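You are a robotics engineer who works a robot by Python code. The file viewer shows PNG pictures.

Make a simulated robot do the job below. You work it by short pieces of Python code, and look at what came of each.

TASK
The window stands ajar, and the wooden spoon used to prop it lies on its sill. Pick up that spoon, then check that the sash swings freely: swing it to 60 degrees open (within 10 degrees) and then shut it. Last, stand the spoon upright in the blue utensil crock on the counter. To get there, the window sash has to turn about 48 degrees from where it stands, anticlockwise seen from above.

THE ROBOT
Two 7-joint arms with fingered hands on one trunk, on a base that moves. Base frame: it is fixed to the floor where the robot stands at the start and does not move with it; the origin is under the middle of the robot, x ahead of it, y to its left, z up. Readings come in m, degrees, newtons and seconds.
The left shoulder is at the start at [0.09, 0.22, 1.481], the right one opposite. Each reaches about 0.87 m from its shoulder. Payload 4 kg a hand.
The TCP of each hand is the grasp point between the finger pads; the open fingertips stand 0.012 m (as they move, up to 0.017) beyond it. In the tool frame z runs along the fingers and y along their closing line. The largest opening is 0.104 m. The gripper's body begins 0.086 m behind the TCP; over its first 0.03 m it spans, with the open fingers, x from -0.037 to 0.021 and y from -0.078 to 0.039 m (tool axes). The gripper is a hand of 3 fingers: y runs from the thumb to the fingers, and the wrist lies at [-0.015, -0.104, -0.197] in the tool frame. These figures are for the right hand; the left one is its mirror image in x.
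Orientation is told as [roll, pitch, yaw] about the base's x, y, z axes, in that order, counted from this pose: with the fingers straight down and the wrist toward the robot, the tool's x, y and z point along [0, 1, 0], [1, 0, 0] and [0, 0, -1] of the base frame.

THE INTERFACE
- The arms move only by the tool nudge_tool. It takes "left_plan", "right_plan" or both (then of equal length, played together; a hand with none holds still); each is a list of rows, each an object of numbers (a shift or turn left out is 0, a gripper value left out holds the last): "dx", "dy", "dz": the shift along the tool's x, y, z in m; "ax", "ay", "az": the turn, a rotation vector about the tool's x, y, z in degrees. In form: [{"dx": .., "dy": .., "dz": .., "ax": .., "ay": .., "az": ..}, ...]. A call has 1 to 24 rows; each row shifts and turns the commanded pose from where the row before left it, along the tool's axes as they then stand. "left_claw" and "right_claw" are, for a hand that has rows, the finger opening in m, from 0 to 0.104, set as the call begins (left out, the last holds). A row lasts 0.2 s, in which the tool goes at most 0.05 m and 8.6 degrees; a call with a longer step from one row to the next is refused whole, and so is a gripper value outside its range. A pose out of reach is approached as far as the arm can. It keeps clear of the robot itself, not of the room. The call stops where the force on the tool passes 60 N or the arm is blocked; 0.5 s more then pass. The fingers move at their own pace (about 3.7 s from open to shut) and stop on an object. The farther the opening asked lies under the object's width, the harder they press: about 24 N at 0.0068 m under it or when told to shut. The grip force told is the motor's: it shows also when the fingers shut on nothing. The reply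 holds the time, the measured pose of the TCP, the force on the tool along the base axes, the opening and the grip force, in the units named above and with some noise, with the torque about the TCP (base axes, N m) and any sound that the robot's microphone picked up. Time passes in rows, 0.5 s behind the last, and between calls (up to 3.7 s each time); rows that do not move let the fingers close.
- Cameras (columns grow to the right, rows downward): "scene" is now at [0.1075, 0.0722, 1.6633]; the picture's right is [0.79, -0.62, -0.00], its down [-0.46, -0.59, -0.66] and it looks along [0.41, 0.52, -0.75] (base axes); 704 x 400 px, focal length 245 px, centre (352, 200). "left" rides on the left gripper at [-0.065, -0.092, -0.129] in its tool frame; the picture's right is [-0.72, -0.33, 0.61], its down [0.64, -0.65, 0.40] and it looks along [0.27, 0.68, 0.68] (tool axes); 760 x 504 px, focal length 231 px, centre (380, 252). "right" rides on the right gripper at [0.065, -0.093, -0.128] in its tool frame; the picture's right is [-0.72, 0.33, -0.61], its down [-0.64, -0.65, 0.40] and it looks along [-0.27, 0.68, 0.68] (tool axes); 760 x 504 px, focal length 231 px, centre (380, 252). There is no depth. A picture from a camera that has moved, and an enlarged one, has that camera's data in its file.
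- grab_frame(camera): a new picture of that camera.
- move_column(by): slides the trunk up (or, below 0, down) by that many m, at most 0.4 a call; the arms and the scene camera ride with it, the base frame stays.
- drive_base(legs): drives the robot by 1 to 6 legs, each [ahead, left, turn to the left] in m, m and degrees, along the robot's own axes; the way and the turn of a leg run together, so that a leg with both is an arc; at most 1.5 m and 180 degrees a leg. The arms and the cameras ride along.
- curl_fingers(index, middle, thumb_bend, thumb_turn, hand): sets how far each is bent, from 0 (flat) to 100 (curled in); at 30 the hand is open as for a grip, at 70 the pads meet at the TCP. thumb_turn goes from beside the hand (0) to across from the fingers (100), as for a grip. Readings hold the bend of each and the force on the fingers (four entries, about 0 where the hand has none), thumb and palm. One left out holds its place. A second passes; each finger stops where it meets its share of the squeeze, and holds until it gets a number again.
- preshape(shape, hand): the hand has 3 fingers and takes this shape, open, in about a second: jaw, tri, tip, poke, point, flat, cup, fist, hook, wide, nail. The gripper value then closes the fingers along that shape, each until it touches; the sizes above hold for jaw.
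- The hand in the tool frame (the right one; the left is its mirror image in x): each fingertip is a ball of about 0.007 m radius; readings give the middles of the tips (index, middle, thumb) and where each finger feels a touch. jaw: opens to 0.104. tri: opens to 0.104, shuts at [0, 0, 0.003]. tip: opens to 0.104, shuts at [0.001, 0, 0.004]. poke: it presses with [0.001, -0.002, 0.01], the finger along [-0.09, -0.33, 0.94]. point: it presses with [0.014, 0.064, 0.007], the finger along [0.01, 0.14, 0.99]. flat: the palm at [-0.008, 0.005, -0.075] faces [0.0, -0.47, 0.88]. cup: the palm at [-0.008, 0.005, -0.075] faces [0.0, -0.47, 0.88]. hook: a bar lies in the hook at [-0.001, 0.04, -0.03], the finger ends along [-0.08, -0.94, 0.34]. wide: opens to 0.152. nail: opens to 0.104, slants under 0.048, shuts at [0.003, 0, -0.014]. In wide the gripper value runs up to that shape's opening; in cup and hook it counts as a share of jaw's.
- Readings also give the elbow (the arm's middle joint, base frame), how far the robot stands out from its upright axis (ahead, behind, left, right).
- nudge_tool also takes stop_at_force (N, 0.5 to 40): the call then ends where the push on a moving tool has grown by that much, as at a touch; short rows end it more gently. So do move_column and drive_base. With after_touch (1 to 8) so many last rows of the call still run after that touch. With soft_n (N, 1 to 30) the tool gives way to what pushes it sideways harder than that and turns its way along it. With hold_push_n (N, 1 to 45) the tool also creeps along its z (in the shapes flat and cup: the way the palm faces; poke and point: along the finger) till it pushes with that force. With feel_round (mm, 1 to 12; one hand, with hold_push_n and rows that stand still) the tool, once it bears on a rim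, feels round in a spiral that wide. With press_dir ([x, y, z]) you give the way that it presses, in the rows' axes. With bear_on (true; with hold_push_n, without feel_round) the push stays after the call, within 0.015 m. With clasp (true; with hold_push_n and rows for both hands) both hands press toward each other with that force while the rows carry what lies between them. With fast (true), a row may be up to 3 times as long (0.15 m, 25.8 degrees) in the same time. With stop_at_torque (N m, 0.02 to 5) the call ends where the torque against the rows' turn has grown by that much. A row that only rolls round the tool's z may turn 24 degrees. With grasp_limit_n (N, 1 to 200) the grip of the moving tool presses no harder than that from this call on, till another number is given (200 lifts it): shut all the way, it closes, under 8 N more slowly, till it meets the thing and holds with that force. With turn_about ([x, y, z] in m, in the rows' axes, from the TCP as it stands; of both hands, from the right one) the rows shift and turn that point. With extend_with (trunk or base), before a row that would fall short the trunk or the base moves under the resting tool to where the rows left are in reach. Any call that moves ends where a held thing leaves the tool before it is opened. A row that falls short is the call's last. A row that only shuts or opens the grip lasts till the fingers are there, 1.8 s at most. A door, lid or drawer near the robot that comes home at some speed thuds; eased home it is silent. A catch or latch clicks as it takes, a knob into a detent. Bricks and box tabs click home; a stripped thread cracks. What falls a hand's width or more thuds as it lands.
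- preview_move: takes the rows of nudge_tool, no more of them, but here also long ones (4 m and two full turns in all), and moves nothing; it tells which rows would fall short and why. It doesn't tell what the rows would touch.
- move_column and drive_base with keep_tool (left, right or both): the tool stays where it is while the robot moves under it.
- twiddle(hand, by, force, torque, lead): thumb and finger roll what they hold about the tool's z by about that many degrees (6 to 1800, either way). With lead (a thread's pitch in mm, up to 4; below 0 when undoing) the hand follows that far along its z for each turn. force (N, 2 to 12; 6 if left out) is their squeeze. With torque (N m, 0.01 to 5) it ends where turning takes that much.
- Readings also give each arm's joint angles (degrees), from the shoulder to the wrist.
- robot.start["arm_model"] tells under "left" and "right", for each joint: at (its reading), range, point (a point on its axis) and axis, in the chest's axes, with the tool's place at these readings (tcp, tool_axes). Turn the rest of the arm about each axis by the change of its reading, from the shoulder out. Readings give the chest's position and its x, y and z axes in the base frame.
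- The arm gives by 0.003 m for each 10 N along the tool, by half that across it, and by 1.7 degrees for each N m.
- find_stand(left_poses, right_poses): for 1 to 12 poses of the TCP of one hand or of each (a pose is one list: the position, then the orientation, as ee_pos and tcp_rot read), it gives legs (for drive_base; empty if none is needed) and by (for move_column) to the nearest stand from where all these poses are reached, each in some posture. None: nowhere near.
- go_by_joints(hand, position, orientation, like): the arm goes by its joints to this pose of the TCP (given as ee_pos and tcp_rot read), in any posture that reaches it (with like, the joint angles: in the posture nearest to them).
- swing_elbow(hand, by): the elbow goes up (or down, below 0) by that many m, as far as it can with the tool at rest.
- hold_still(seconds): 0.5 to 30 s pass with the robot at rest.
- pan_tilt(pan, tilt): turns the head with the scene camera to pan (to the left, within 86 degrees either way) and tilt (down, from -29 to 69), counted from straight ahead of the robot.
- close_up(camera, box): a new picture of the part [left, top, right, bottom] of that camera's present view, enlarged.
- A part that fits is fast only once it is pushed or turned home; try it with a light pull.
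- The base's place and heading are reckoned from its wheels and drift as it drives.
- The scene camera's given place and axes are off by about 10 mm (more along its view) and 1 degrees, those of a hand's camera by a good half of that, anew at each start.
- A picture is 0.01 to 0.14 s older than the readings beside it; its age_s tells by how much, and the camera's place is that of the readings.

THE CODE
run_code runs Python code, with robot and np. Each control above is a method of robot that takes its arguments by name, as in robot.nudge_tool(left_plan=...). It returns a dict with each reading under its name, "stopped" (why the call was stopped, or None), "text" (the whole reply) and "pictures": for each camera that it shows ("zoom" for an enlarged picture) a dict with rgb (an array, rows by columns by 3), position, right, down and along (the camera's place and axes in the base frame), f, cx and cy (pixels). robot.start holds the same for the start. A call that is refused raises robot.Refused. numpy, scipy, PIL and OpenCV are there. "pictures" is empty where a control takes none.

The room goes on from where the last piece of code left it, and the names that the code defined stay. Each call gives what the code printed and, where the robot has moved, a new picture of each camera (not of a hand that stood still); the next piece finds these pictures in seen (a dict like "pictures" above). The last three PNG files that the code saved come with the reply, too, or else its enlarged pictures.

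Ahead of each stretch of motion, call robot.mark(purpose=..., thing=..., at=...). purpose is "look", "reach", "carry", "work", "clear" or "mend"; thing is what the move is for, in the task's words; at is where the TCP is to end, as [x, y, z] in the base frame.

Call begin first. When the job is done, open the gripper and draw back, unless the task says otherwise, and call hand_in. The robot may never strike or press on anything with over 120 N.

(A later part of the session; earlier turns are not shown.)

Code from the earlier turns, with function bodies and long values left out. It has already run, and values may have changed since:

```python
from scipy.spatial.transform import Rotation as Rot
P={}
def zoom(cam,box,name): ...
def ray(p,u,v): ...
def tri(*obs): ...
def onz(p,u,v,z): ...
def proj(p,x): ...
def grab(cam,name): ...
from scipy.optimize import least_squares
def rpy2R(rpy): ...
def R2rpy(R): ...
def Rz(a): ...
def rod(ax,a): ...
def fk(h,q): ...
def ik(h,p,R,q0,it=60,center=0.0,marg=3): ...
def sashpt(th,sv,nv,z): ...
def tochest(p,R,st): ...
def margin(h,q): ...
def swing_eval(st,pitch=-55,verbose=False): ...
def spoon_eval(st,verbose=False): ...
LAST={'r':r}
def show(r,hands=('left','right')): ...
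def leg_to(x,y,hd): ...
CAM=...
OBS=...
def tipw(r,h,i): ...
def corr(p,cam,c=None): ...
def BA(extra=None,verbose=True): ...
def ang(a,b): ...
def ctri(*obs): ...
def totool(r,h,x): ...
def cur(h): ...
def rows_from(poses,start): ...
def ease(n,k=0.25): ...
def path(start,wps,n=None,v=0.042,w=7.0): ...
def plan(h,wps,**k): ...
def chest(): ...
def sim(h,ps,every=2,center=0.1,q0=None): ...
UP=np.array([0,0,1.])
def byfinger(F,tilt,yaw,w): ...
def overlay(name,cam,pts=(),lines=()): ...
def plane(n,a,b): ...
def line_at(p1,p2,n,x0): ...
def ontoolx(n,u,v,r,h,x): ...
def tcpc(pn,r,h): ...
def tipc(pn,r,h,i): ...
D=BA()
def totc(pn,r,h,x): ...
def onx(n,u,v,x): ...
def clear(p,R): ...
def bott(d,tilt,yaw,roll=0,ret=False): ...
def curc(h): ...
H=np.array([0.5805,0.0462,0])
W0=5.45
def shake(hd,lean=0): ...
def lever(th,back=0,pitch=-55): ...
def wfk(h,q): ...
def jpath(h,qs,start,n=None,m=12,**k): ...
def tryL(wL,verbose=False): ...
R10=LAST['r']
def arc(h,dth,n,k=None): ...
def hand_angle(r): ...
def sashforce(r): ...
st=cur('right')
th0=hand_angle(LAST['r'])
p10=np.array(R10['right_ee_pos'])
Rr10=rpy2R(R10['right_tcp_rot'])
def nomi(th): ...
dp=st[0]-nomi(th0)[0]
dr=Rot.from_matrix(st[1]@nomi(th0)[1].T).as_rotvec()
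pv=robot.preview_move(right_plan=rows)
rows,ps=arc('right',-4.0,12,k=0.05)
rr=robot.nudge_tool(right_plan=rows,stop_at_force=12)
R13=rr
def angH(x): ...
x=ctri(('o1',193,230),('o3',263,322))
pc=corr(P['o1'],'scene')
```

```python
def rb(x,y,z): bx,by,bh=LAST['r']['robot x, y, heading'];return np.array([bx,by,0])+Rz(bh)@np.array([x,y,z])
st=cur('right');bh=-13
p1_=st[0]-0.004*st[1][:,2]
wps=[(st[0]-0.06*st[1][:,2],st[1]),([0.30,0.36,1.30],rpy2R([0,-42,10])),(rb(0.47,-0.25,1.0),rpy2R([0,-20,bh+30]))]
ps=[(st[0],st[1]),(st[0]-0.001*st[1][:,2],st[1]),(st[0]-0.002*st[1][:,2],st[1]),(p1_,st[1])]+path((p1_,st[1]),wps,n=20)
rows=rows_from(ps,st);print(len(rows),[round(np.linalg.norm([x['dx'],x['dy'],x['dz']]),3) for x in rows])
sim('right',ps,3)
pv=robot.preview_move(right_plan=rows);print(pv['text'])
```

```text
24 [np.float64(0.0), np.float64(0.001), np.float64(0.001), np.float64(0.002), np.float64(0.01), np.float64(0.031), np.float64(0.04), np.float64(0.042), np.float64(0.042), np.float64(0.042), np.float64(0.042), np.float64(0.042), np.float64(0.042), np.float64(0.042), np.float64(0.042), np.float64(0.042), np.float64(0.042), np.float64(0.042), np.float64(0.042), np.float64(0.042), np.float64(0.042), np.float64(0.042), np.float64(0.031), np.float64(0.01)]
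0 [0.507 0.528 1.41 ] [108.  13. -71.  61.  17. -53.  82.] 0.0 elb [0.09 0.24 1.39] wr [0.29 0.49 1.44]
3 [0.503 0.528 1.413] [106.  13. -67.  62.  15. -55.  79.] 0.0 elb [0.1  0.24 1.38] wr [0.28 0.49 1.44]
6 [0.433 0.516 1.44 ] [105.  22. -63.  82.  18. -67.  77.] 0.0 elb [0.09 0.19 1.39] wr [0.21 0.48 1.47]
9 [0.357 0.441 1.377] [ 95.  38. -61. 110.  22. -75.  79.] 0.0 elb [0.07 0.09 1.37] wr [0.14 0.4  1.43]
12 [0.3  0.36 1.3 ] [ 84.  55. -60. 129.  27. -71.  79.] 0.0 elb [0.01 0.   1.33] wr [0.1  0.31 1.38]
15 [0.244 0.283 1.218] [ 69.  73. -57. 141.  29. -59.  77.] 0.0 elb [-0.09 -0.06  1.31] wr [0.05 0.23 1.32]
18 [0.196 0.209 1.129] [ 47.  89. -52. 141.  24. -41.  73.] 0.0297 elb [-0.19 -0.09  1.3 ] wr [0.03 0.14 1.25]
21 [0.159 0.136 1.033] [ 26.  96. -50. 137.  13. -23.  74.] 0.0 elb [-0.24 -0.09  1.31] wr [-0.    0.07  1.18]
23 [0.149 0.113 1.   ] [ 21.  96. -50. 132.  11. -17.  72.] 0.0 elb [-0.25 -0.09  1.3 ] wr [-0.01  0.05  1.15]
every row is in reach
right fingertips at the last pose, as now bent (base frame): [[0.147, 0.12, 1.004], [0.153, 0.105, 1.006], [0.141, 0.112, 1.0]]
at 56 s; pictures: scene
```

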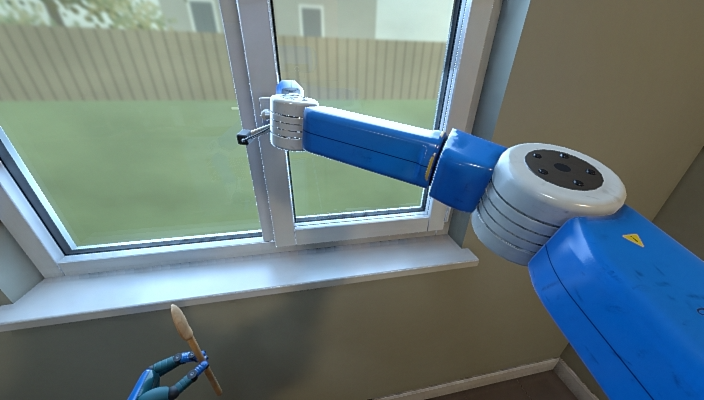

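```python
end=(rb(0.50,-0.21,0.97),rpy2R([0,-20,bh+25]))
robot.mark(purpose="clear",thing="window sash handle",at=end[0].tolist())
rr=robot.nudge_tool(right_plan=[{}],right_claw=0.045);show(rr,('right',))
if rr['right_width']>0.038 and max(rr['right_finger forces'])<1:
    st=cur('right')
    wps=[(st[0]-0.055*st[1][:,2],st[1]),([0.33,0.37,1.24],rpy2R([0,-40,8])),end]
    ps=path(st,wps,v=0.044);rows=rows_from(ps,st);print(len(rows))
    print([np.round(((Rz(-W0)@(p+R@np.array([0,0.03,0.003])-H))-[-0.04,0,1.418]),3).tolist() for p,R in ps[:7]])
    pv=robot.preview_move(right_plan=rows);print(pv['text'])
    if 'every row is in reach' in pv['text']:
        show(robot.nudge_tool(right_plan=rows))
        zoom('scene',[230,190,470,280],'p1');zoom('left',[420,200,480,250],'p4');zoom('scene',[220,70,380,160],'p5')
```

```text
t 58.4 stopped None base [-0.2528, 0.4622, -13.0] chest [-0.251, 0.4677, 1.2757]
right ee_pos=[0.5062, 0.5294, 1.4098] tcp_rot=[0.4, -55.0, 4.7] ft_force=[0.7, 0.2, -0.5] moment=[0.0, 0.0, 0.03] width=0.0439 grasp_force=0.0 finger forces=[0.0, 0.0, 0.0, 0.1, 0.0, 0.1] joint angles=[108.0, 14.6, -71.8, 62.5, 17.4, -53.6, 83.1] elbow=[0.0964, 0.2353, 1.3934]
  > left_touch: [[-0.007, 0.0011, 0.0036], [0.0105, 0.0022, 0.0026], [-0.0008, -0.0104, 0.0028]]
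  > right joints allow a turn about the tool's z of: [40.0, -40.0]
19
[[0.024, 0.488, 0.022], [-0.001, 0.489, 0.042], [-0.04, 0.48, 0.037], [-0.066, 0.461, 0.009], [-0.086, 0.44, -0.023], [-0.102, 0.418, -0.056], [-0.118, 0.396, -0.09]]
every row is in reach
right fingertips at the last pose, as now bent (base frame): [[0.21, 0.158, 0.982], [0.213, 0.141, 0.982], [0.155, 0.14, 0.963]]
t 63.4 stopped None base [-0.2528, 0.4622, -13.0] chest [-0.2521, 0.4659, 1.2757]
left ee_pos=[0.22, 0.717, 0.9774] tcp_rot=[-90.1, 0.2, 32.1] ft_force=[0.0, 0.6, -0.5] moment=[-0.02, 0.05, 0.04] width=0.0054 grasp_force=14.0 finger forces=[8.2, 4.1, 0.0, 0.1, 12.1, 0.1] joint angles=[-39.5, 44.6, -1.3, 114.8, -144.2, -20.3, -87.0] elbow=[-0.2557, 0.9109, 1.0952]
right ee_pos=[0.1826, 0.1465, 0.9758] tcp_rot=[-0.1, -19.6, 11.6] ft_force=[0.0, 0.8, 0.1] moment=[-0.01, 0.0, -0.01] width=0.044 grasp_force=0.0 finger forces=[0.0, 0.0, 0.1, 0.0, 0.0, 0.0] joint angles=[52.7, 87.2, -85.1, 131.7, -4.5, -32.2, 92.4] elbow=[-0.1786, -0.088, 1.2932]
  > left_touch: [[-0.0073, 0.0022, 0.0036], [0.0097, 0.0007, 0.0031], [-0.002, -0.0095, 0.0031]]
  > right joints allow a turn about the tool's z of: [120.0, -300.0]
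p1 (400, 704, 3) {'f': 719.9, 'cx': 357.9, 'cy': 97.3}
p4 (504, 760, 3) {'f': 2329.1, 'cx': -325.6, 'cy': 524.2}
p5 (400, 704, 3) {'f': 1079.9, 'cx': 580.8, 'cy': 574.0}
at 63 s; pictures: scene, right, p1.png, p4.png, p5.png
```

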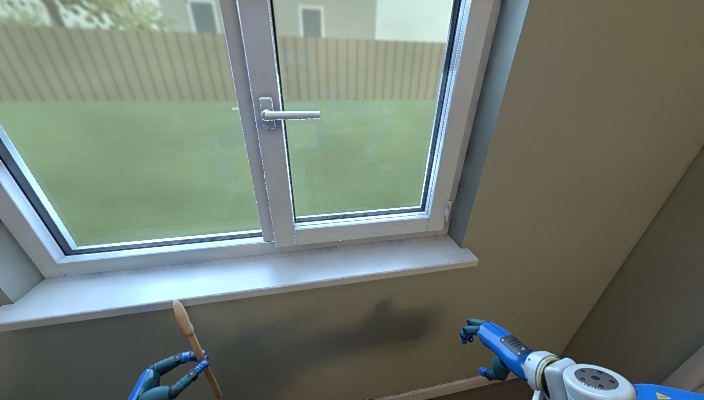

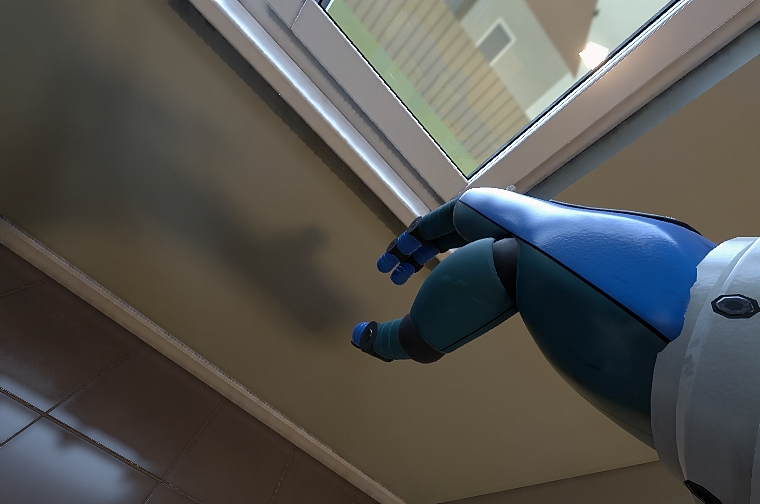

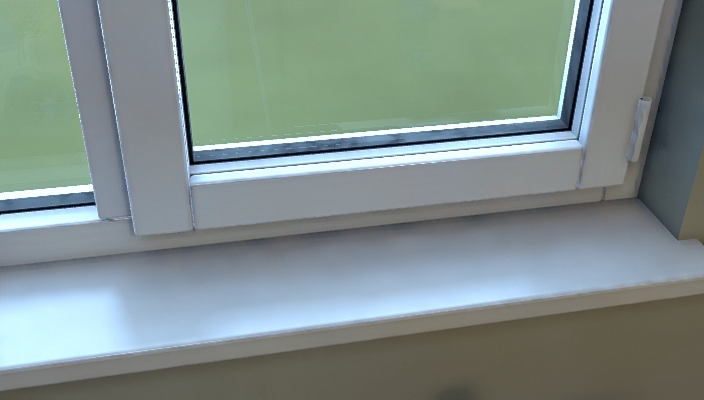

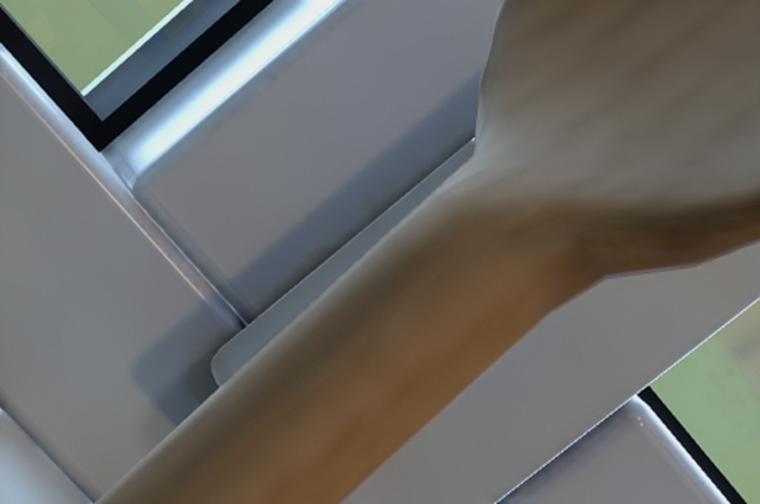

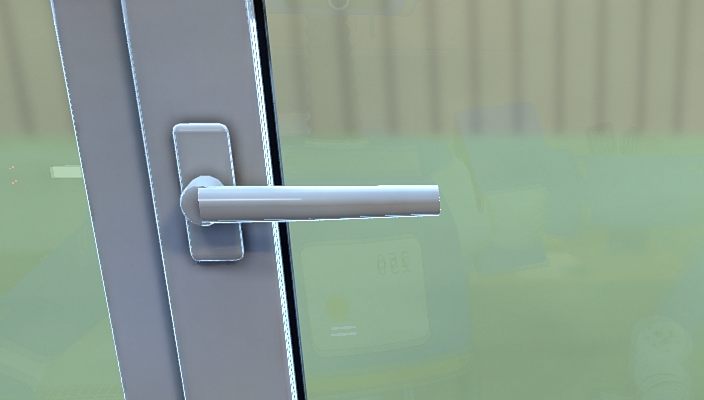

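```python
R14=LAST['r'];print(R14['left_fingertips'],R14['left_bend'])
grab('left','q0');CAM['q0']=('left',1);zoom('scene',[120,290,280,400],'q1');CAM['q1']=('scene',1);zoom('left',[330,250,430,340],'q2')
```

```text
[[-0.0071, 0.0073, 0.0042], [0.0101, 0.0066, 0.0041], [-0.0017, -0.0147, 0.0039]] [69.0, 70.0, 64.0, 100.0]
q1 (400, 704, 3) {'f': 892.5, 'cx': 904.7, 'cy': -327.3}
q2 (504, 760, 3) {'f': 1293.9, 'cx': 380.0, 'cy': 11.2}
at 63 s; pictures: q0.png, q1.png, q2.png
```

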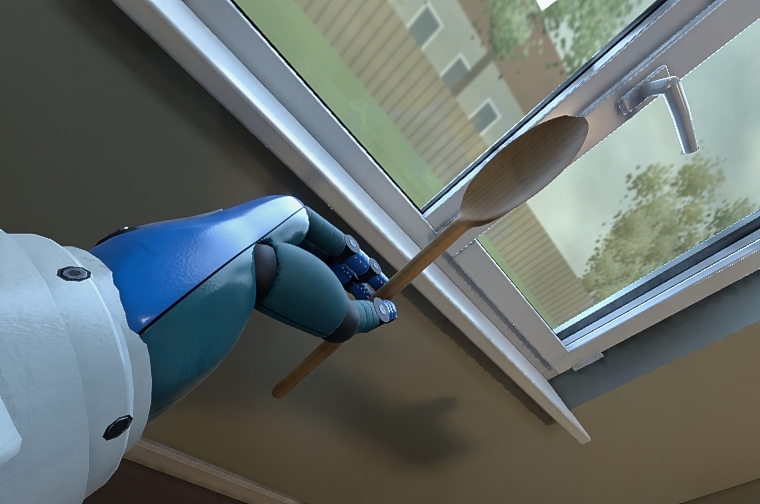

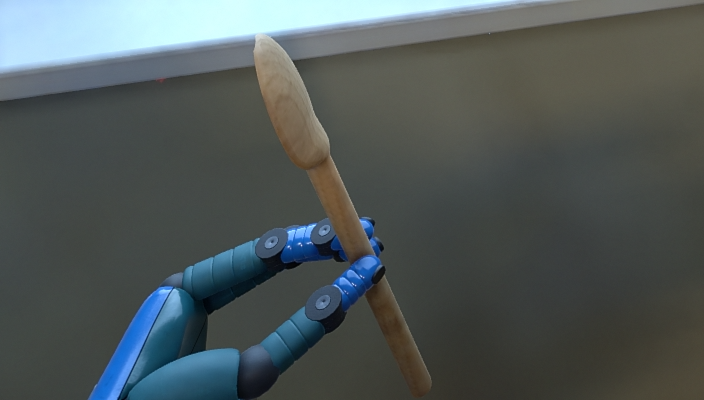

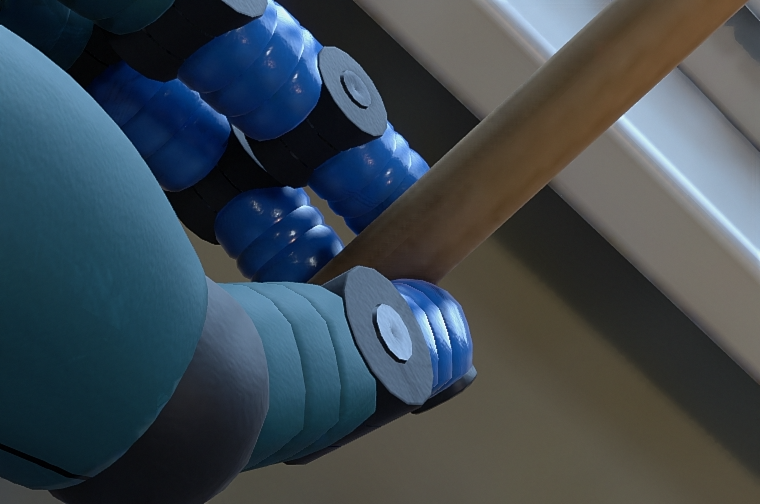

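```python
robot.mark(purpose="carry",thing="wooden spoon",at=(np.array(R14['left_ee_pos'])+[0,0,0.22]).tolist())
show(robot.move_column(by=0.22),())
robot.mark(purpose="look",thing="blue utensil crock",at=list(LAST['r']['left_ee_pos']))
show(robot.pan_tilt(pan=-86,tilt=35),('left',))
```

```text
t 66.8 stopped None base [-0.2528, 0.4622, -13.0] chest [-0.2517, 0.4662, 1.4953]
  > left_touch: [[-0.0061, 0.0014, 0.0035], [0.0111, 0.0025, 0.0031], [0.0002, -0.0083, 0.0038]]
t 68.8 stopped None base [-0.2528, 0.4622, -13.0] chest [-0.252, 0.4662, 1.4953]
left ee_pos=[0.2203, 0.7181, 1.1973] tcp_rot=[-90.1, 0.2, 32.1] ft_force=[0.7, 1.0, -0.3] moment=[0.02, -0.02, 0.0] width=0.0054 grasp_force=14.0 finger forces=[7.7, 5.5, 0.0, 0.0, 13.2, 0.0] joint angles=[-39.5, 44.8, -1.4, 114.8, -143.9, -20.5, -87.3] elbow=[-0.2544, 0.9132, 1.3174]
  > left_touch: [[-0.0073, 0.0018, 0.0038], [0.0105, 0.0019, 0.0035], [0.0002, -0.0093, 0.0028]]
at 69 s; pictures: scene, right, left
```

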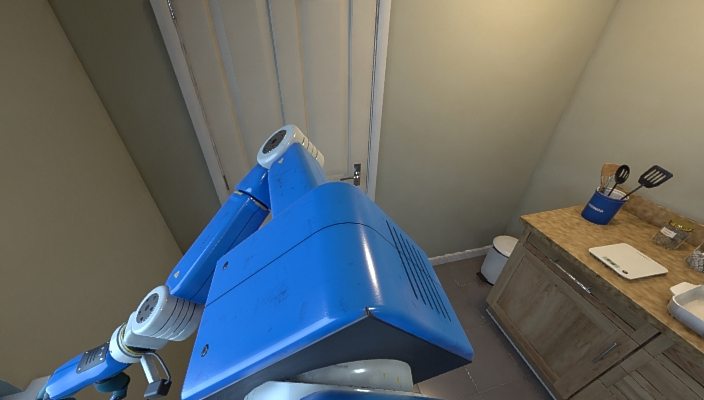

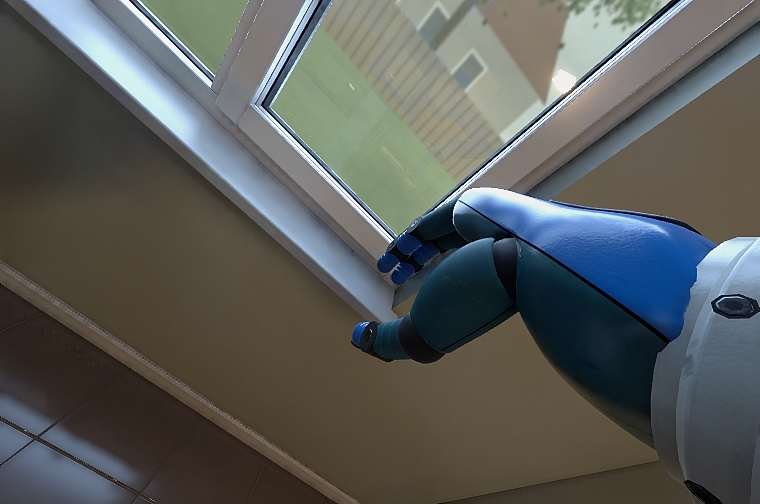

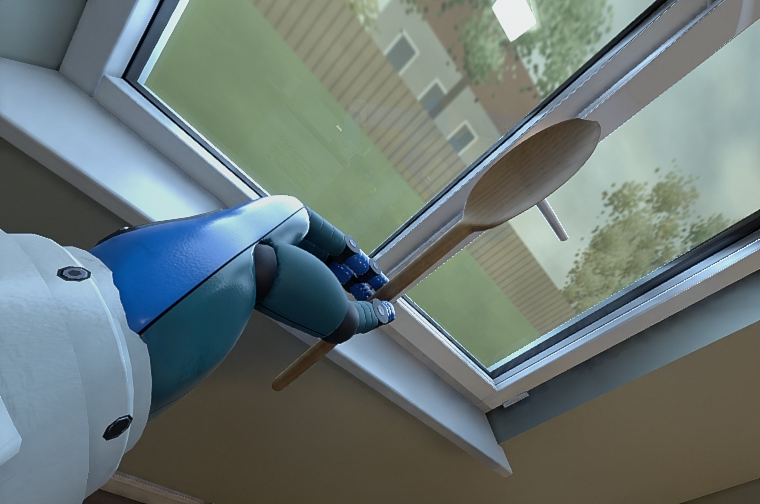

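```python
P['r0']=seen['scene'];CAM['r0']=('scene',1);pc=corr(P['r0'],'scene')
for z in(0.88,0.9,0.92):print(z,'crock',onz(pc,595,217,z),'corner',onz(pc,520,216,z),'edge',onz(pc,703,355,z),'back',onz(pc,680,243,z))
print('plinth',onz(pc,487,312,0),onz(pc,553,399,0),'bin',onz(pc,492,280,0),'wall',onz(pc,432,266,0))
zoom('scene',[560,150,690,240],'r1');CAM['r1']=('scene',1)
```

```text
0.88 crock [-1.7557 -0.4851  0.88  ] corner [-1.3378 -0.5549  0.88  ] edge [-1.4007  0.1818  0.88  ] back [-1.9772 -0.2437  0.88  ]
0.9 crock [-1.719  -0.4648  0.9   ] corner [-1.311 -0.533  0.9  ] edge [-1.3724  0.1861  0.9   ] back [-1.9351 -0.2293  0.9   ]
0.92 crock [-1.6822 -0.4446  0.92  ] corner [-1.2843 -0.5111  0.92  ] edge [-1.3441  0.1903  0.92  ] back [-1.8931 -0.2148  0.92  ]
plinth [-1.4141 -0.5015  0.    ] [-1.4649  0.0422  0.    ] bin [-1.6341 -0.759   0.    ] wall [-1.1928 -0.9787  0.    ]
r1 (400, 704, 3) {'f': 1090.8, 'cx': -860.4, 'cy': 222.2}
at 69 s; pictures: r1.png
```

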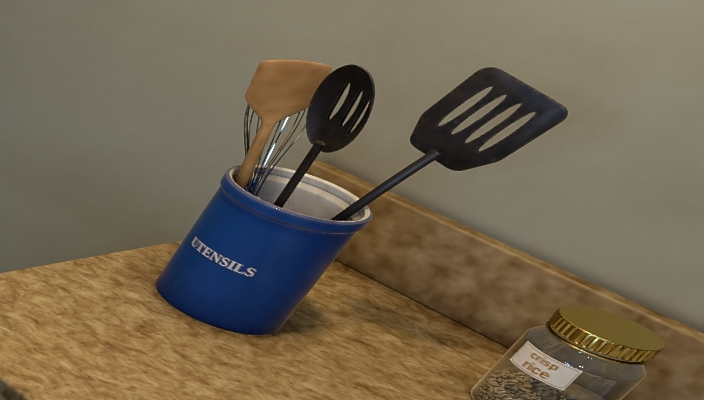

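```python
pc=corr(P['r1'],'scene')
def circ(pc,uvs,z):
    X=np.array([onz(pc,u,v,z)[:2] for u,v in uvs]);A=np.c_[2*X,np.ones(len(X))];k=np.linalg.lstsq(A,(X**2).sum(1),rcond=None)[0]
    return k[:2].round(4),round(float(np.sqrt(k[2]+k[:2]@k[:2])),4)
print('base',circ(pc,[(156,286),(172,306),(205,324),(245,334),(277,331)],0.9))
rim=[(221,184),(235,167),(290,168),(340,185),(371,215),(345,226),(290,218),(245,203)]
for z in(1.03,1.05,1.07):print(z,circ(pc,rim,z))
zr=1.05;cc,rad=circ(pc,rim,zr)
for n,uv,top in(('spatula',(241,186),(296,62)),('slotted',(279,205),(355,66)),('turner',(336,219),(530,88))):
    x=onz(pc,*uv,zr);print(n,np.degrees(np.arctan2(*(x[:2]-cc)[::-1])).round(0),[(z,(onz(pc,*top,z)[:2]-cc).round(3).tolist()) for z in(1.19,1.21,1.23)])
```

```text
base (array([-1.7022, -0.4546]), 0.0588)
1.03 (array([-1.7677, -0.4946]), 0.073)
1.05 (array([-1.7226, -0.4697]), 0.0709)
1.07 (array([-1.6774, -0.4448]), 0.0688)
spatula -26.0 [(1.19, [0.024, -0.06]), (1.21, [0.08, -0.027]), (1.23, [0.136, 0.007])]
slotted 24.0 [(1.19, [-0.034, -0.043]), (1.21, [0.025, -0.01]), (1.23, [0.083, 0.024])]
turner 83.0 [(1.19, [-0.171, 0.03]), (1.21, [-0.107, 0.06]), (1.23, [-0.043, 0.091])]
at 69 s; pictures: none, as the robot has not moved
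```

```python
def legs_via(pts):
    bx,by,bh=LAST['r']['robot x, y, heading'];out=[]
    for x,y,hd in pts:
        a=(hd-bh+180)%360-180;d=Rz(-bh-a/2)@np.array([x-bx,y-by,0]);d/=np.sinc(a/360)
        out.append([float(d[0]),float(d[1]),float(a)]);bx,by,bh=x,y,hd
    return out
legs=legs_via([(-0.52,0.16,-95),(-0.97,-0.27,-170)]);print(legs)
robot.mark(purpose="carry",thing="wooden spoon",at=[-1.70,-0.455,1.22])
show(robot.drive_base(legs=legs),())
show(robot.pan_tilt(pan=6,tilt=42))
R15=LAST['r']
```

```text
[[0.09536135407918, -0.42952837828918783, -82.0], [0.667704758060281, -0.04437175729464524, -75.0]]
t 76.5 stopped None base [-0.9656, -0.3181, -164.9] chest [-0.97, -0.3261, 1.4958]
  > left_touch: [[-0.0075, 0.002, 0.0035], [0.011, 0.0027, 0.0032], [-0.0011, -0.0108, 0.003]]
  > cut short: leg 1, 2
t 78.6 stopped None base [-0.9657, -0.318, -164.9] chest [-0.9687, -0.3234, 1.4948]
left ee_pos=[-1.2668, -0.7685, 1.1976] tcp_rot=[-90.2, 0.1, -119.8] ft_force=[0.2, 0.3, -0.8] moment=[0.02, -0.01, -0.01] width=0.0058 grasp_force=14.0 finger forces=[7.2, 4.1, 0.0, 0.1, 11.6, 0.1] joint angles=[-39.5, 44.7, -1.5, 114.8, -143.9, -20.4, -87.3] elbow=[-0.7577, -0.7151, 1.3175]
right ee_pos=[-1.5025, -0.2473, 1.1954] tcp_rot=[-0.2, -19.7, -140.3] ft_force=[-0.2, -0.4, 0.3] moment=[-0.02, 0.01, -0.01] width=0.044 grasp_force=0.1 finger forces=[0.0, 0.0, 0.0, 0.1, 0.0, 0.1] joint angles=[54.0, 87.3, -86.8, 131.7, -5.5, -32.3, 93.5] elbow=[-1.2981, 0.1306, 1.5139]
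  > left_touch: [[-0.0073, 0.0021, 0.0042], [0.0113, 0.0015, 0.0026], [-0.0014, -0.0103, 0.0027]]
at 79 s; pictures: scene, right, left
```

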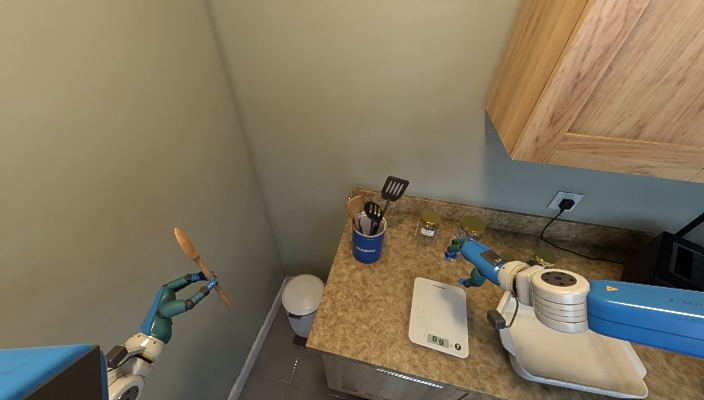

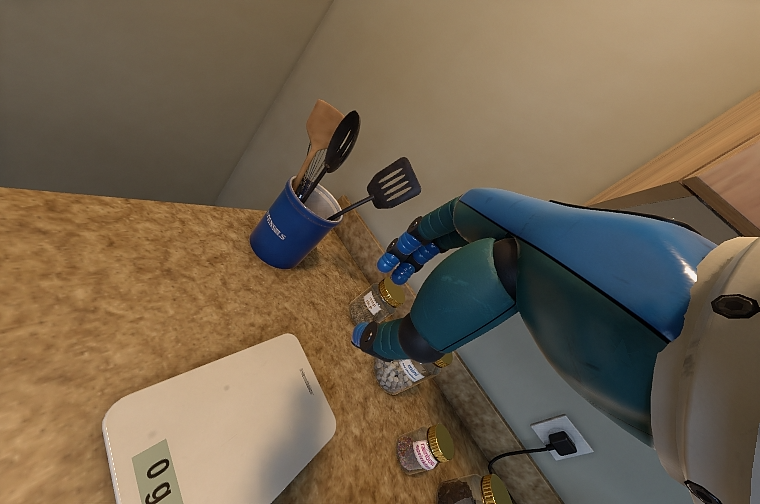

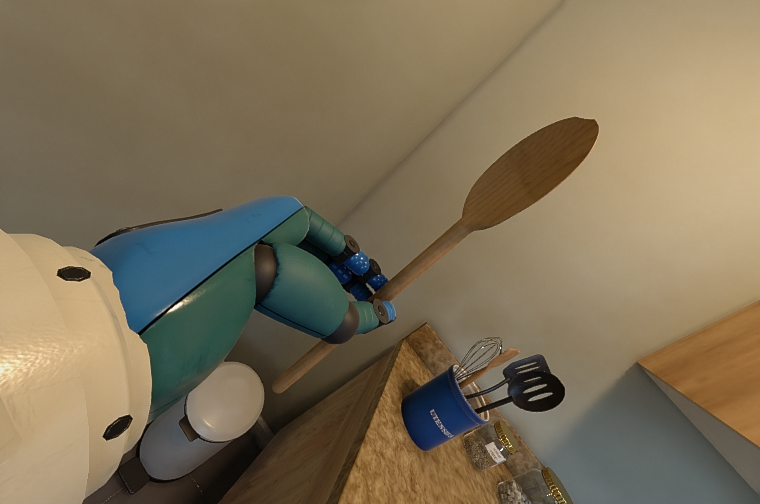

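```python
for k,v in seen.items(): P['t_'+k]=v;CAM['t_'+k]=(k,1)
zoom('scene',[310,168,440,272],'t1');zoom('right',[230,85,440,280],'t2');zoom('left',[390,325,580,460],'t3')
CAM['t1']=('scene',1);CAM['t2']=('right',1);CAM['t3']=('left',1)
```

```text
t1 (400, 704, 3) {'f': 944.0, 'cx': 263.5, 'cy': 123.1}
t2 (504, 760, 3) {'f': 597.2, 'cx': 496.3, 'cy': 431.6}
t3 (504, 760, 3) {'f': 862.6, 'cx': -12.0, 'cy': -272.5}
at 79 s; pictures: t1.png, t2.png, t3.png
```

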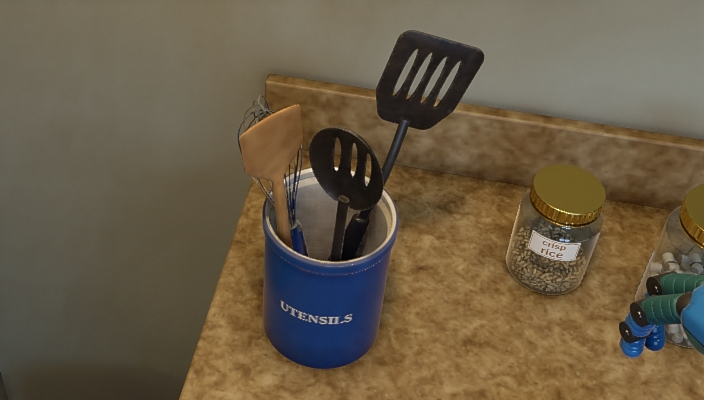

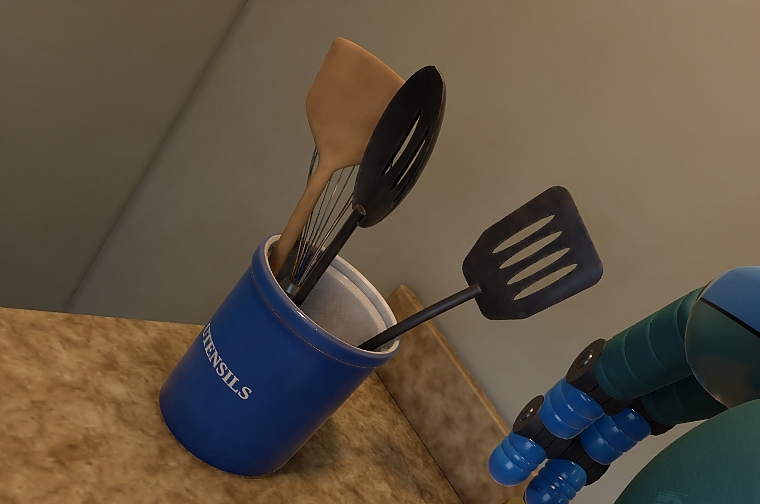

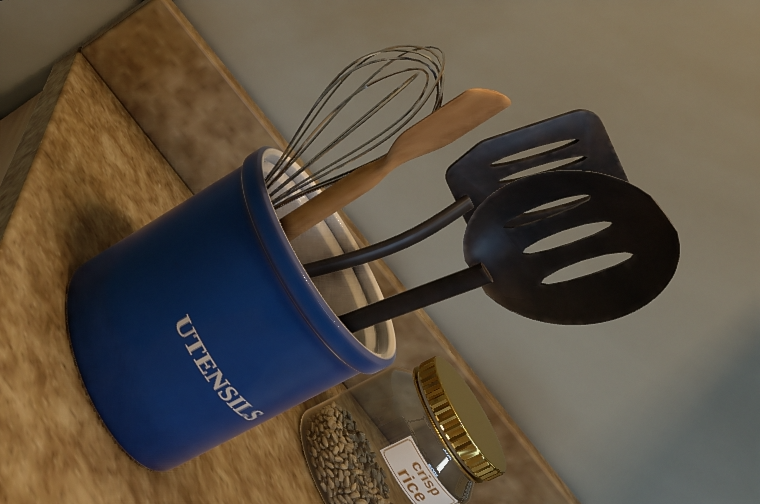

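```python
U={}
for n,o in dict(tn=[('t1',405,122),('t2',477,290),('t3',467,204)],tA=[('t1',406,31),('t2',562,186),('t3',594,110)],tB=[('t1',485,52),('t2',604,275)],tC=[('t1',375,95),('t2',478,240)],tD=[('t1',452,113),('t2',528,318)],
  sn=[('t1',344,199),('t2',360,211),('t3',486,273)],stop=[('t2',432,66),('t3',679,245)],
  pA=[('t1',239,136),('t2',337,38),('t3',511,100)],pB=[('t1',299,104),('t2',407,81),('t3',470,90)],pn=[('t1',277,180),('t2',325,168),('t3',385,166)],
  wt=[('t1',250,110),('t3',438,58)],wf=[('t1',296,222),('t2',290,287)],
  splash=[('t1',268,74),('t2',402,285),('t3',163,-8)]).items():
    U[n],e=ctri(*o);print(n,U[n],e)
RIM={'t1':[(265,212),(275,240),(300,258),(335,265),(370,257),(392,238),(396,215),(388,197),(305,171)],
     't2':[(272,238),(262,250),(268,275),(290,305),(330,338),(370,354),(395,347),(393,322),(370,288),(340,260)],
     't3':[(268,149),(260,162),(268,200),(300,268),(340,325),(380,358),(393,345),(385,305),(345,235)]}
def fitcirc(OB,x0):
    def f(v): return np.concatenate([[np.linalg.norm((lambda c,d:c+d*(v[2]-c[2])/d[2])(*ray(corr(P[n],CAM[n][0]),*uv))[:2]-v[:2])-v[3] for uv in OB[n]] for n in OB])
    so=least_squares(f,x0,loss='soft_l1',f_scale=0.002);return so.x.round(4),np.abs(so.fun).mean().round(4)
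K,e=fitcirc(RIM,[-1.7,-0.48,1.06,0.065]);print('rim',K,e)
print('base',fitcirc({'t1':[(265,325),(280,352),(320,368),(355,360),(374,338)],'t2':[(160,403),(175,438),(215,467),(255,476),(280,468)],'t3':[(67,300),(80,365),(115,435),(160,470)]},[-1.7,-0.48,0.9,0.065]))
KC=np.array([K[0],K[1],K[2]])
def pol(x): d=x-KC;return 'r %.3f az %4.0f h %.3f  xy %s'%(np.hypot(d[0],d[1]),np.degrees(np.arctan2(d[1],d[0])),d[2],d[:2].round(3))
for n in U:print(n,pol(U[n]))
for n,pa,pb in(('slot',plane('t2',(360,211),(296,303)),plane('t3',(486,273),(342,325))),('spat',plane('t2',(325,168),(273,268)),plane('t3',(385,166),(286,228))),('turn',plane('t2',(410,323),(360,349)),plane('t3',(370,254),(305,272))),('turn2',plane('t1',(362,218),(348,255)),plane('t3',(370,254),(305,272)))):
    for h in(0.03,0,-0.05,-0.14):print(n,pol(line_at(pa,pb,UP,KC+h*UP)))
```

```text
tn [-1.7428 -0.4677  1.1479] [0.0009, 0.0009, 0.0008]
tA [-1.7427 -0.4782  1.2455] [0.0008, 0.0008, 0.0006]
tB [-1.7617 -0.4129  1.2283] [0.0008, 0.0008]
tC [-1.739  -0.4965  1.1731] [0.0006, 0.0006]
tD [-1.7529 -0.4273  1.165 ] [0.0018, 0.0018]
sn [-1.6233 -0.4886  1.1557] [0.0009, 0.0007, 0.0007]
stop [-1.5911 -0.4791  1.2439] [0.0032, 0.0032]
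pA [-1.5977 -0.5637  1.2191] [0.0048, 0.0067, 0.0057]
pB [-1.6533 -0.5498  1.2131] [0.0101, 0.0095, 0.009]
pn [-1.6351 -0.5499  1.1446] [0.0005, 0.0004, 0.0003]
wt [-1.6465 -0.5785  1.2038] [0.0, 0.0]
wf [-1.6746 -0.5451  1.0486] [0.0049, 0.0049]
splash [-1.9167 -0.6624  1.0136] [0.0037, 0.0043, 0.0007]
rim [-1.6785 -0.5128  1.0737  0.0593] 0.0011
base (array([-1.6799, -0.5128,  0.9155,  0.0579]), np.float64(0.0005))
tn r 0.079 az  145 h 0.074  xy [-0.064  0.045]
tA r 0.073 az  152 h 0.172  xy [-0.064  0.035]
tB r 0.130 az  130 h 0.155  xy [-0.083  0.1  ]
tC r 0.063 az  165 h 0.099  xy [-0.06   0.016]
tD r 0.113 az  131 h 0.091  xy [-0.074  0.086]
sn r 0.060 az   24 h 0.082  xy [0.055 0.024]
stop r 0.094 az   21 h 0.170  xy [0.087 0.034]
pA r 0.095 az  -32 h 0.145  xy [ 0.081 -0.051]
pB r 0.045 az  -56 h 0.139  xy [ 0.025 -0.037]
pn r 0.057 az  -41 h 0.071  xy [ 0.043 -0.037]
wt r 0.073 az  -64 h 0.130  xy [ 0.032 -0.066]
wf r 0.033 az  -83 h -0.025  xy [ 0.004 -0.032]
splash r 0.281 az -148 h -0.060  xy [-0.238 -0.15 ]
slot r 0.053 az   23 h 0.030  xy [0.049 0.021]
slot r 0.049 az   24 h 0.000  xy [0.045 0.02 ]
slot r 0.042 az   24 h -0.050  xy [0.038 0.017]
slot r 0.029 az   25 h -0.140  xy [0.026 0.012]
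spat r 0.052 az  -42 h 0.030  xy [ 0.039 -0.035]
spat r 0.048 az  -43 h 0.000  xy [ 0.035 -0.033]
spat r 0.041 az  -46 h -0.050  xy [ 0.029 -0.029]
spat r 0.029 az  -53 h -0.140  xy [ 0.017 -0.023]
turn r 0.058 az  138 h 0.030  xy [-0.043  0.039]
turn r 0.050 az  142 h 0.000  xy [-0.039  0.03 ]
turn r 0.037 az  154 h -0.050  xy [-0.033  0.016]
turn r 0.023 az -158 h -0.140  xy [-0.021 -0.009]
turn2 r 0.047 az  135 h 0.030  xy [-0.033  0.034]
turn2 r 0.046 az  142 h 0.000  xy [-0.036  0.029]
turn2 r 0.046 az  154 h -0.050  xy [-0.041  0.02 ]
turn2 r 0.050 az  174 h -0.140  xy [-0.05   0.006]
at 79 s; pictures: none, as the robot has not moved
```

```python
KC=np.array([-1.679,-0.5128,1.074])
def cap(a,b,n=8): return np.linspace(a,b,n)
def handpts(o=0):
    ch=[[(-0.012,0.018,-0.08,0.011),(-0.009,0.032+o*.45,-0.031,0.0095),(-0.007,0.018+o*.8,-0.008,0.008),(-0.006,0.006+o,0.004,0.007)],
        [(0.008,0.02,-0.082,0.012),(0.009,0.045+o*.3,-0.03,0.0095),(0.01,0.023+o*.8,-0.007,0.008),(0.01,0.006+o,0.004,.007)],
        [(-0.005,-0.035,-0.11,0.018),(0,-0.04-o*.2,-0.05,0.013),(0,-0.027-o*.5,-0.016,0.009),(0,-0.015-o*.6,0.003,0.007)],
        [(0,0.015,-0.09,0.024),(0,-0.035,-0.135,0.03),(0.015,-0.104,-0.197,0.055)],[(-0.02,-0.07,-0.15,0.015),(-0.065,-0.092,-0.129,0.025)]]
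    return np.concatenate([cap(c[i],c[i+1],5) for c in ch for i in range(len(c)-1)])
def plate(c,u,v,a,b,ell,t=0.004):
    g=[(x,y) for x in np.linspace(-1,1,9) for y in np.linspace(-1,1,7) if not ell or x*x+y*y<=1.05]
    return np.array([np.r_[c+x*a*u+y*b*v,t] for x,y in g])
un=lambda v:np.array(v,float)/np.linalg.norm(v)
Q={n:U[n]-KC for n in U}
UT=np.concatenate([cap(np.r_[0.026,0.012,-0.14,.008],np.r_[Q['sn'],.006],24),plate((Q['sn']+Q['stop'])/2,un(Q['stop']-Q['sn']),Rz(114)[:,0],0.05,0.036,True,0.006),
  cap(np.r_[0.017,-0.023,-0.14,.008],np.r_[Q['pn'],.007],24),plate(np.array([0.053,-0.045,0.11]),UP,Rz(48)[:,0],0.042,0.03,False),
  cap([0.005,-0.02,-0.14,.01],[0.008,-0.038,-0.025,.009]),cap([0.008,-0.038,-0.025,.008],[0.022,-0.065,0.095,.032],12),
  cap([-0.025,0.015,-0.14,.009],[-0.039,0.03,0,.007],14),cap([-0.039,0.03,0,.005],np.r_[Q['tn'],.005]),plate((Q['tA']+Q['tB']+Q['tC']+Q['tD'])/4-0.008*UP,UP,un(Q['tB']-Q['tA']),0.047,0.037,False)])
aa=np.radians(np.arange(0,360,6));RM=np.concatenate([np.c_[0.059*np.cos(aa),0.059*np.sin(aa),0*aa+z,0*aa+0.005] for z in(-0.004,-0.02,-0.05,-0.08,-0.11)])
SPM=np.concatenate([cap([0.1265,-0.002,0.003,.007],[-0.08,-0.006,0.003,.0055],24),plate(np.array([-0.124,-0.006,0.003]),np.array([1.,0,0]),un([0,1,0.28]),0.044,0.026,True,0.006)])
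from scipy.spatial.distance import cdist
def dist(A,p,R,B): return (cdist(A[:,:3]@R.T+p,B[:,:3])-A[:,3:4]-B[:,3]).min()
H0,H1=handpts(0),handpts(0.014)
def inspose(az,rr_,lean,psi,h,laz=None):
    laz=az if laz is None else laz
    R=Rot.from_rotvec(Rz(laz+90)[:,0]*np.radians(lean)).as_matrix()@shake(psi);ax=-R[:,0]
    return Rz(az)[:,0]*rr_+ax*h/ax[2]-R@[0,-0.004,0.003],R
def ev(az,rr_,lean,psi,laz=None):
    hmin=next((h for h in np.arange(0.01,0.06,0.002) if dist(H1,*inspose(az,rr_,lean,psi,h,laz),RM)>0.004),0.06)
    ch=min([dist(H0,*inspose(az,rr_,lean,psi,h,laz),UT) for h in np.linspace(hmin,0.15,7)]+[dist(H1,*inspose(az,rr_,lean,psi,hmin,laz),UT)])
    cs=min(dist(SPM,*inspose(az,rr_,lean,psi,h,laz),UT) for h in np.linspace(-0.02,0.15,6))
    return ch,cs,hmin
for psi in(-150,-140,-130,-120,-110,-100,110,100,90,80,70,60):
    best=[]
    for az in (range(70,115,8) if psi<0 else range(190,250,8)):
        for lean in(8,14,20):
            ch,cs,hm=ev(az,0.042,lean,psi);best.append((round(min(ch,cs+0.004)*1000,1),round(ch*1000,1),round(cs*1000,1),az,lean,round(hm,3)))
    print(psi,[tuple(map(float,max(b for b in best if b[4]==l))) for l in(8,14,20)])
```

```text
-150 [(-11.3, -11.3, 6.3, 102.0, 8.0, 0.02), (-10.8, -10.8, 8.3, 102.0, 14.0, 0.018), (-9.2, -9.2, -6.4, 110.0, 20.0, 0.018)]
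-140 [(-11.7, -11.7, 9.7, 94.0, 8.0, 0.02), (-10.3, -10.3, 8.4, 110.0, 14.0, 0.018), (-8.5, -8.5, -6.4, 94.0, 20.0, 0.018)]
-130 [(-4.3, -4.3, 3.8, 110.0, 8.0, 0.02), (-2.9, -2.9, 8.5, 110.0, 14.0, 0.018), (-2.1, -0.8, -6.1, 110.0, 20.0, 0.018)]
-120 [(0.2, 0.2, 4.0, 110.0, 8.0, 0.022), (5.5, 5.5, 8.8, 110.0, 14.0, 0.018), (-1.1, 0.2, -5.1, 78.0, 20.0, 0.022)]
-110 [(6.5, 6.5, 4.2, 110.0, 8.0, 0.022), (11.7, 11.7, 9.1, 102.0, 14.0, 0.022), (-0.1, 2.7, -4.1, 70.0, 20.0, 0.024)]
-100 [(10.1, 10.1, 7.5, 102.0, 8.0, 0.024), (13.4, 15.4, 9.4, 94.0, 14.0, 0.024), (0.1, 6.9, -3.9, 70.0, 20.0, 0.026)]
110 [(-27.3, -27.3, 10.0, 206.0, 8.0, 0.024), (-22.0, -22.0, 3.2, 214.0, 14.0, 0.026), (-18.4, -18.4, 7.5, 222.0, 20.0, 0.026)]
100 [(-17.8, -17.8, 9.7, 206.0, 8.0, 0.024), (-13.7, -13.7, 4.3, 206.0, 14.0, 0.026), (-10.4, -10.4, 7.1, 214.0, 20.0, 0.026)]
90 [(-8.0, -8.0, 9.3, 206.0, 8.0, 0.024), (-4.8, -4.8, 5.5, 198.0, 14.0, 0.026), (-1.7, -1.7, 6.8, 206.0, 20.0, 0.026)]
80 [(1.1, 1.1, 3.0, 190.0, 8.0, 0.024), (4.3, 4.3, 6.6, 190.0, 14.0, 0.026), (7.4, 7.4, 4.9, 190.0, 20.0, 0.026)]
70 [(8.1, 8.1, 5.8, 198.0, 8.0, 0.024), (10.5, 12.7, 6.5, 190.0, 14.0, 0.026), (10.5, 11.4, 6.5, 206.0, 20.0, 0.026)]
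60 [(11.2, 11.2, 8.4, 206.0, 8.0, 0.024), (10.4, 19.2, 6.4, 190.0, 14.0, 0.026), (10.5, 13.4, 6.5, 214.0, 20.0, 0.026)]
at 79 s; pictures: none, as the robot has not moved
```

```python
pc=corr(P['t_scene'],'scene')
print('counter corner',onz(pc,307,345,0.915),'edge',onz(pc,490,397,0.915),'back',onz(pc,352,203,0.915))
print('side wall floor',onz(pc,240,398,0),onz(pc,285,290,0))
print('bin',ctri(('t_scene',303,293),('t_left',225,402)))
print('jar lid',ctri(('t1',568,188),('t_right',396,290)))
print('dish',onz(pc,520,380,0.97),onz(pc,645,398,0.97),onz(pc,500,315,0.97))
print('cabinet corner',ctri(('t_scene',486,107),('t_left',637,361)))
pr=corr(P['s0_right'],'right');print('casters',onz(pr,127,383,0.03),onz(pr,88,412,0.03),onz(pr,217,428,0.03),onz(pr,55,460,0.08))
pl=corr(P['t_left'],'left');print('bin pedal',onz(pl,130,475,0.02))
def evstand(st_,psi,az,lean,seeds,verbose=False):
    out=[]
    for q in seeds:
        worst=999;qs=[]
        for h in(0.155,0.09,0.025):
            p,R=inspose(az,0.042,lean,psi,h);pp,RR=tochest(p+KC,R,st_)
            q,e=ik('left',pp,RR,q,it=40,center=0.25);worst=min(worst,margin('left',q)-1000*e)
            el=Rz(st_[2])@fk('left',q)[2][3]+[st_[0],st_[1],st_[3]];qs.append((q.round(0).tolist(),el.round(2).tolist()))
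        out.append((round(worst),qs[0],qs[-1]))
    return out
for st_ in[(-1.0,-0.42,140,1.33),(-1.03,-0.45,155,1.30),(-1.08,-0.40,170,1.30)]:
    print(st_)
    for o in evstand(st_,66,200,12,[[20,60,-20,60,-60,70,-150],[20,50,-10,60,110,-70,10]]):print('  ',o)
for st_ in[(-1.05,-0.05,165,1.33),(-1.05,0.1,190,1.3)]:
    print(st_)
    for o in evstand(st_,-105,98,10,[[20,60,-20,60,-60,-70,-150],[20,50,-10,60,110,70,10]]):print('  ',o)
```

```text
counter corner [-1.2993 -0.5704  0.915 ] edge [-1.3602 -0.0752  0.915 ] back [-1.9232 -0.6666  0.915 ]
side wall floor [-1.1659 -1.018   0.    ] [-1.7962 -1.1323  0.    ]
bin (array([-1.6697, -0.8644,  0.3428]), [0.0093, 0.0093])
jar lid (array([-1.8337, -0.3089,  1.0388]), [0.0013, 0.0013])
dish [-1.4054 -0.0238  0.97  ] [-1.4735  0.2541  0.97  ] [-1.5632 -0.0592  0.97  ]
cabinet corner (array([-1.9822, -0.2457,  1.4203]), [0.0037, 0.0037])
casters [0.302 0.233 0.03 ] [0.1705 0.2597 0.03  ] [ 0.2925 -0.239   0.03  ] [0.0313 0.2119 0.08  ]
bin pedal [-1.5227 -0.8506  0.02  ]
(-1.0, -0.42, 140, 1.33)
   (-6, ([11.0, 53.0, 39.0, 56.0, -59.0, 85.0, -157.0], [-1.42, -0.7, 1.16]), ([13.0, 40.0, 48.0, 48.0, -72.0, 92.0, -169.0], [-1.4, -0.66, 1.11]))
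   (24, ([13.0, 50.0, 44.0, 56.0, 115.0, -87.0, 25.0], [-1.42, -0.69, 1.16]), ([12.0, 41.0, 45.0, 48.0, 110.0, -91.0, 9.0], [-1.4, -0.67, 1.12]))
(-1.03, -0.45, 155, 1.3)
   (9, ([27.0, 45.0, 19.0, 66.0, -63.0, 76.0, -149.0], [-1.42, -0.75, 1.12]), ([22.0, 31.0, 27.0, 61.0, -73.0, 82.0, -163.0], [-1.39, -0.71, 1.07]))
   (33, ([28.0, 41.0, 24.0, 66.0, 111.0, -79.0, 32.0], [-1.43, -0.74, 1.12]), ([22.0, 31.0, 28.0, 61.0, 106.0, -82.0, 18.0], [-1.39, -0.71, 1.07]))
(-1.08, -0.4, 170, 1.3)
   (9, ([36.0, 38.0, 7.0, 66.0, -63.0, 77.0, -150.0], [-1.42, -0.74, 1.12]), ([28.0, 26.0, 14.0, 60.0, -72.0, 83.0, -163.0], [-1.39, -0.71, 1.07]))
   (32, ([36.0, 34.0, 13.0, 66.0, 111.0, -80.0, 32.0], [-1.43, -0.73, 1.12]), ([28.0, 26.0, 15.0, 61.0, 108.0, -83.0, 17.0], [-1.39, -0.71, 1.07]))
(-1.05, -0.05, 165, 1.33)
   (-99, ([51.0, -3.0, 55.0, 67.0, -136.0, -92.0, -169.0], [-1.42, -0.15, 1.14]), ([49.0, 3.0, 64.0, 44.0, -135.0, -98.0, -167.0], [-1.43, -0.19, 1.13]))
   (19, ([47.0, 1.0, 45.0, 66.0, 53.0, 96.0, -12.0], [-1.42, -0.17, 1.13]), ([52.0, 2.0, 74.0, 44.0, 36.0, 96.0, 16.0], [-1.43, -0.18, 1.14]))
(-1.05, 0.1, 190, 1.3)
   (-46, ([76.0, 14.0, -34.0, 6.0, -46.0, -106.0, -167.0], [-1.41, -0.17, 1.25]), ([65.0, 13.0, -40.0, 6.0, -39.0, -105.0, -158.0], [-1.39, -0.17, 1.19]))
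   (-48, ([76.0, 12.0, 9.0, 5.0, 90.0, 105.0, 10.0], [-1.41, -0.18, 1.26]), ([66.0, 10.0, 21.0, 5.0, 80.0, 103.0, 20.0], [-1.39, -0.19, 1.21]))
at 79 s; pictures: none, as the robot has not moved
```

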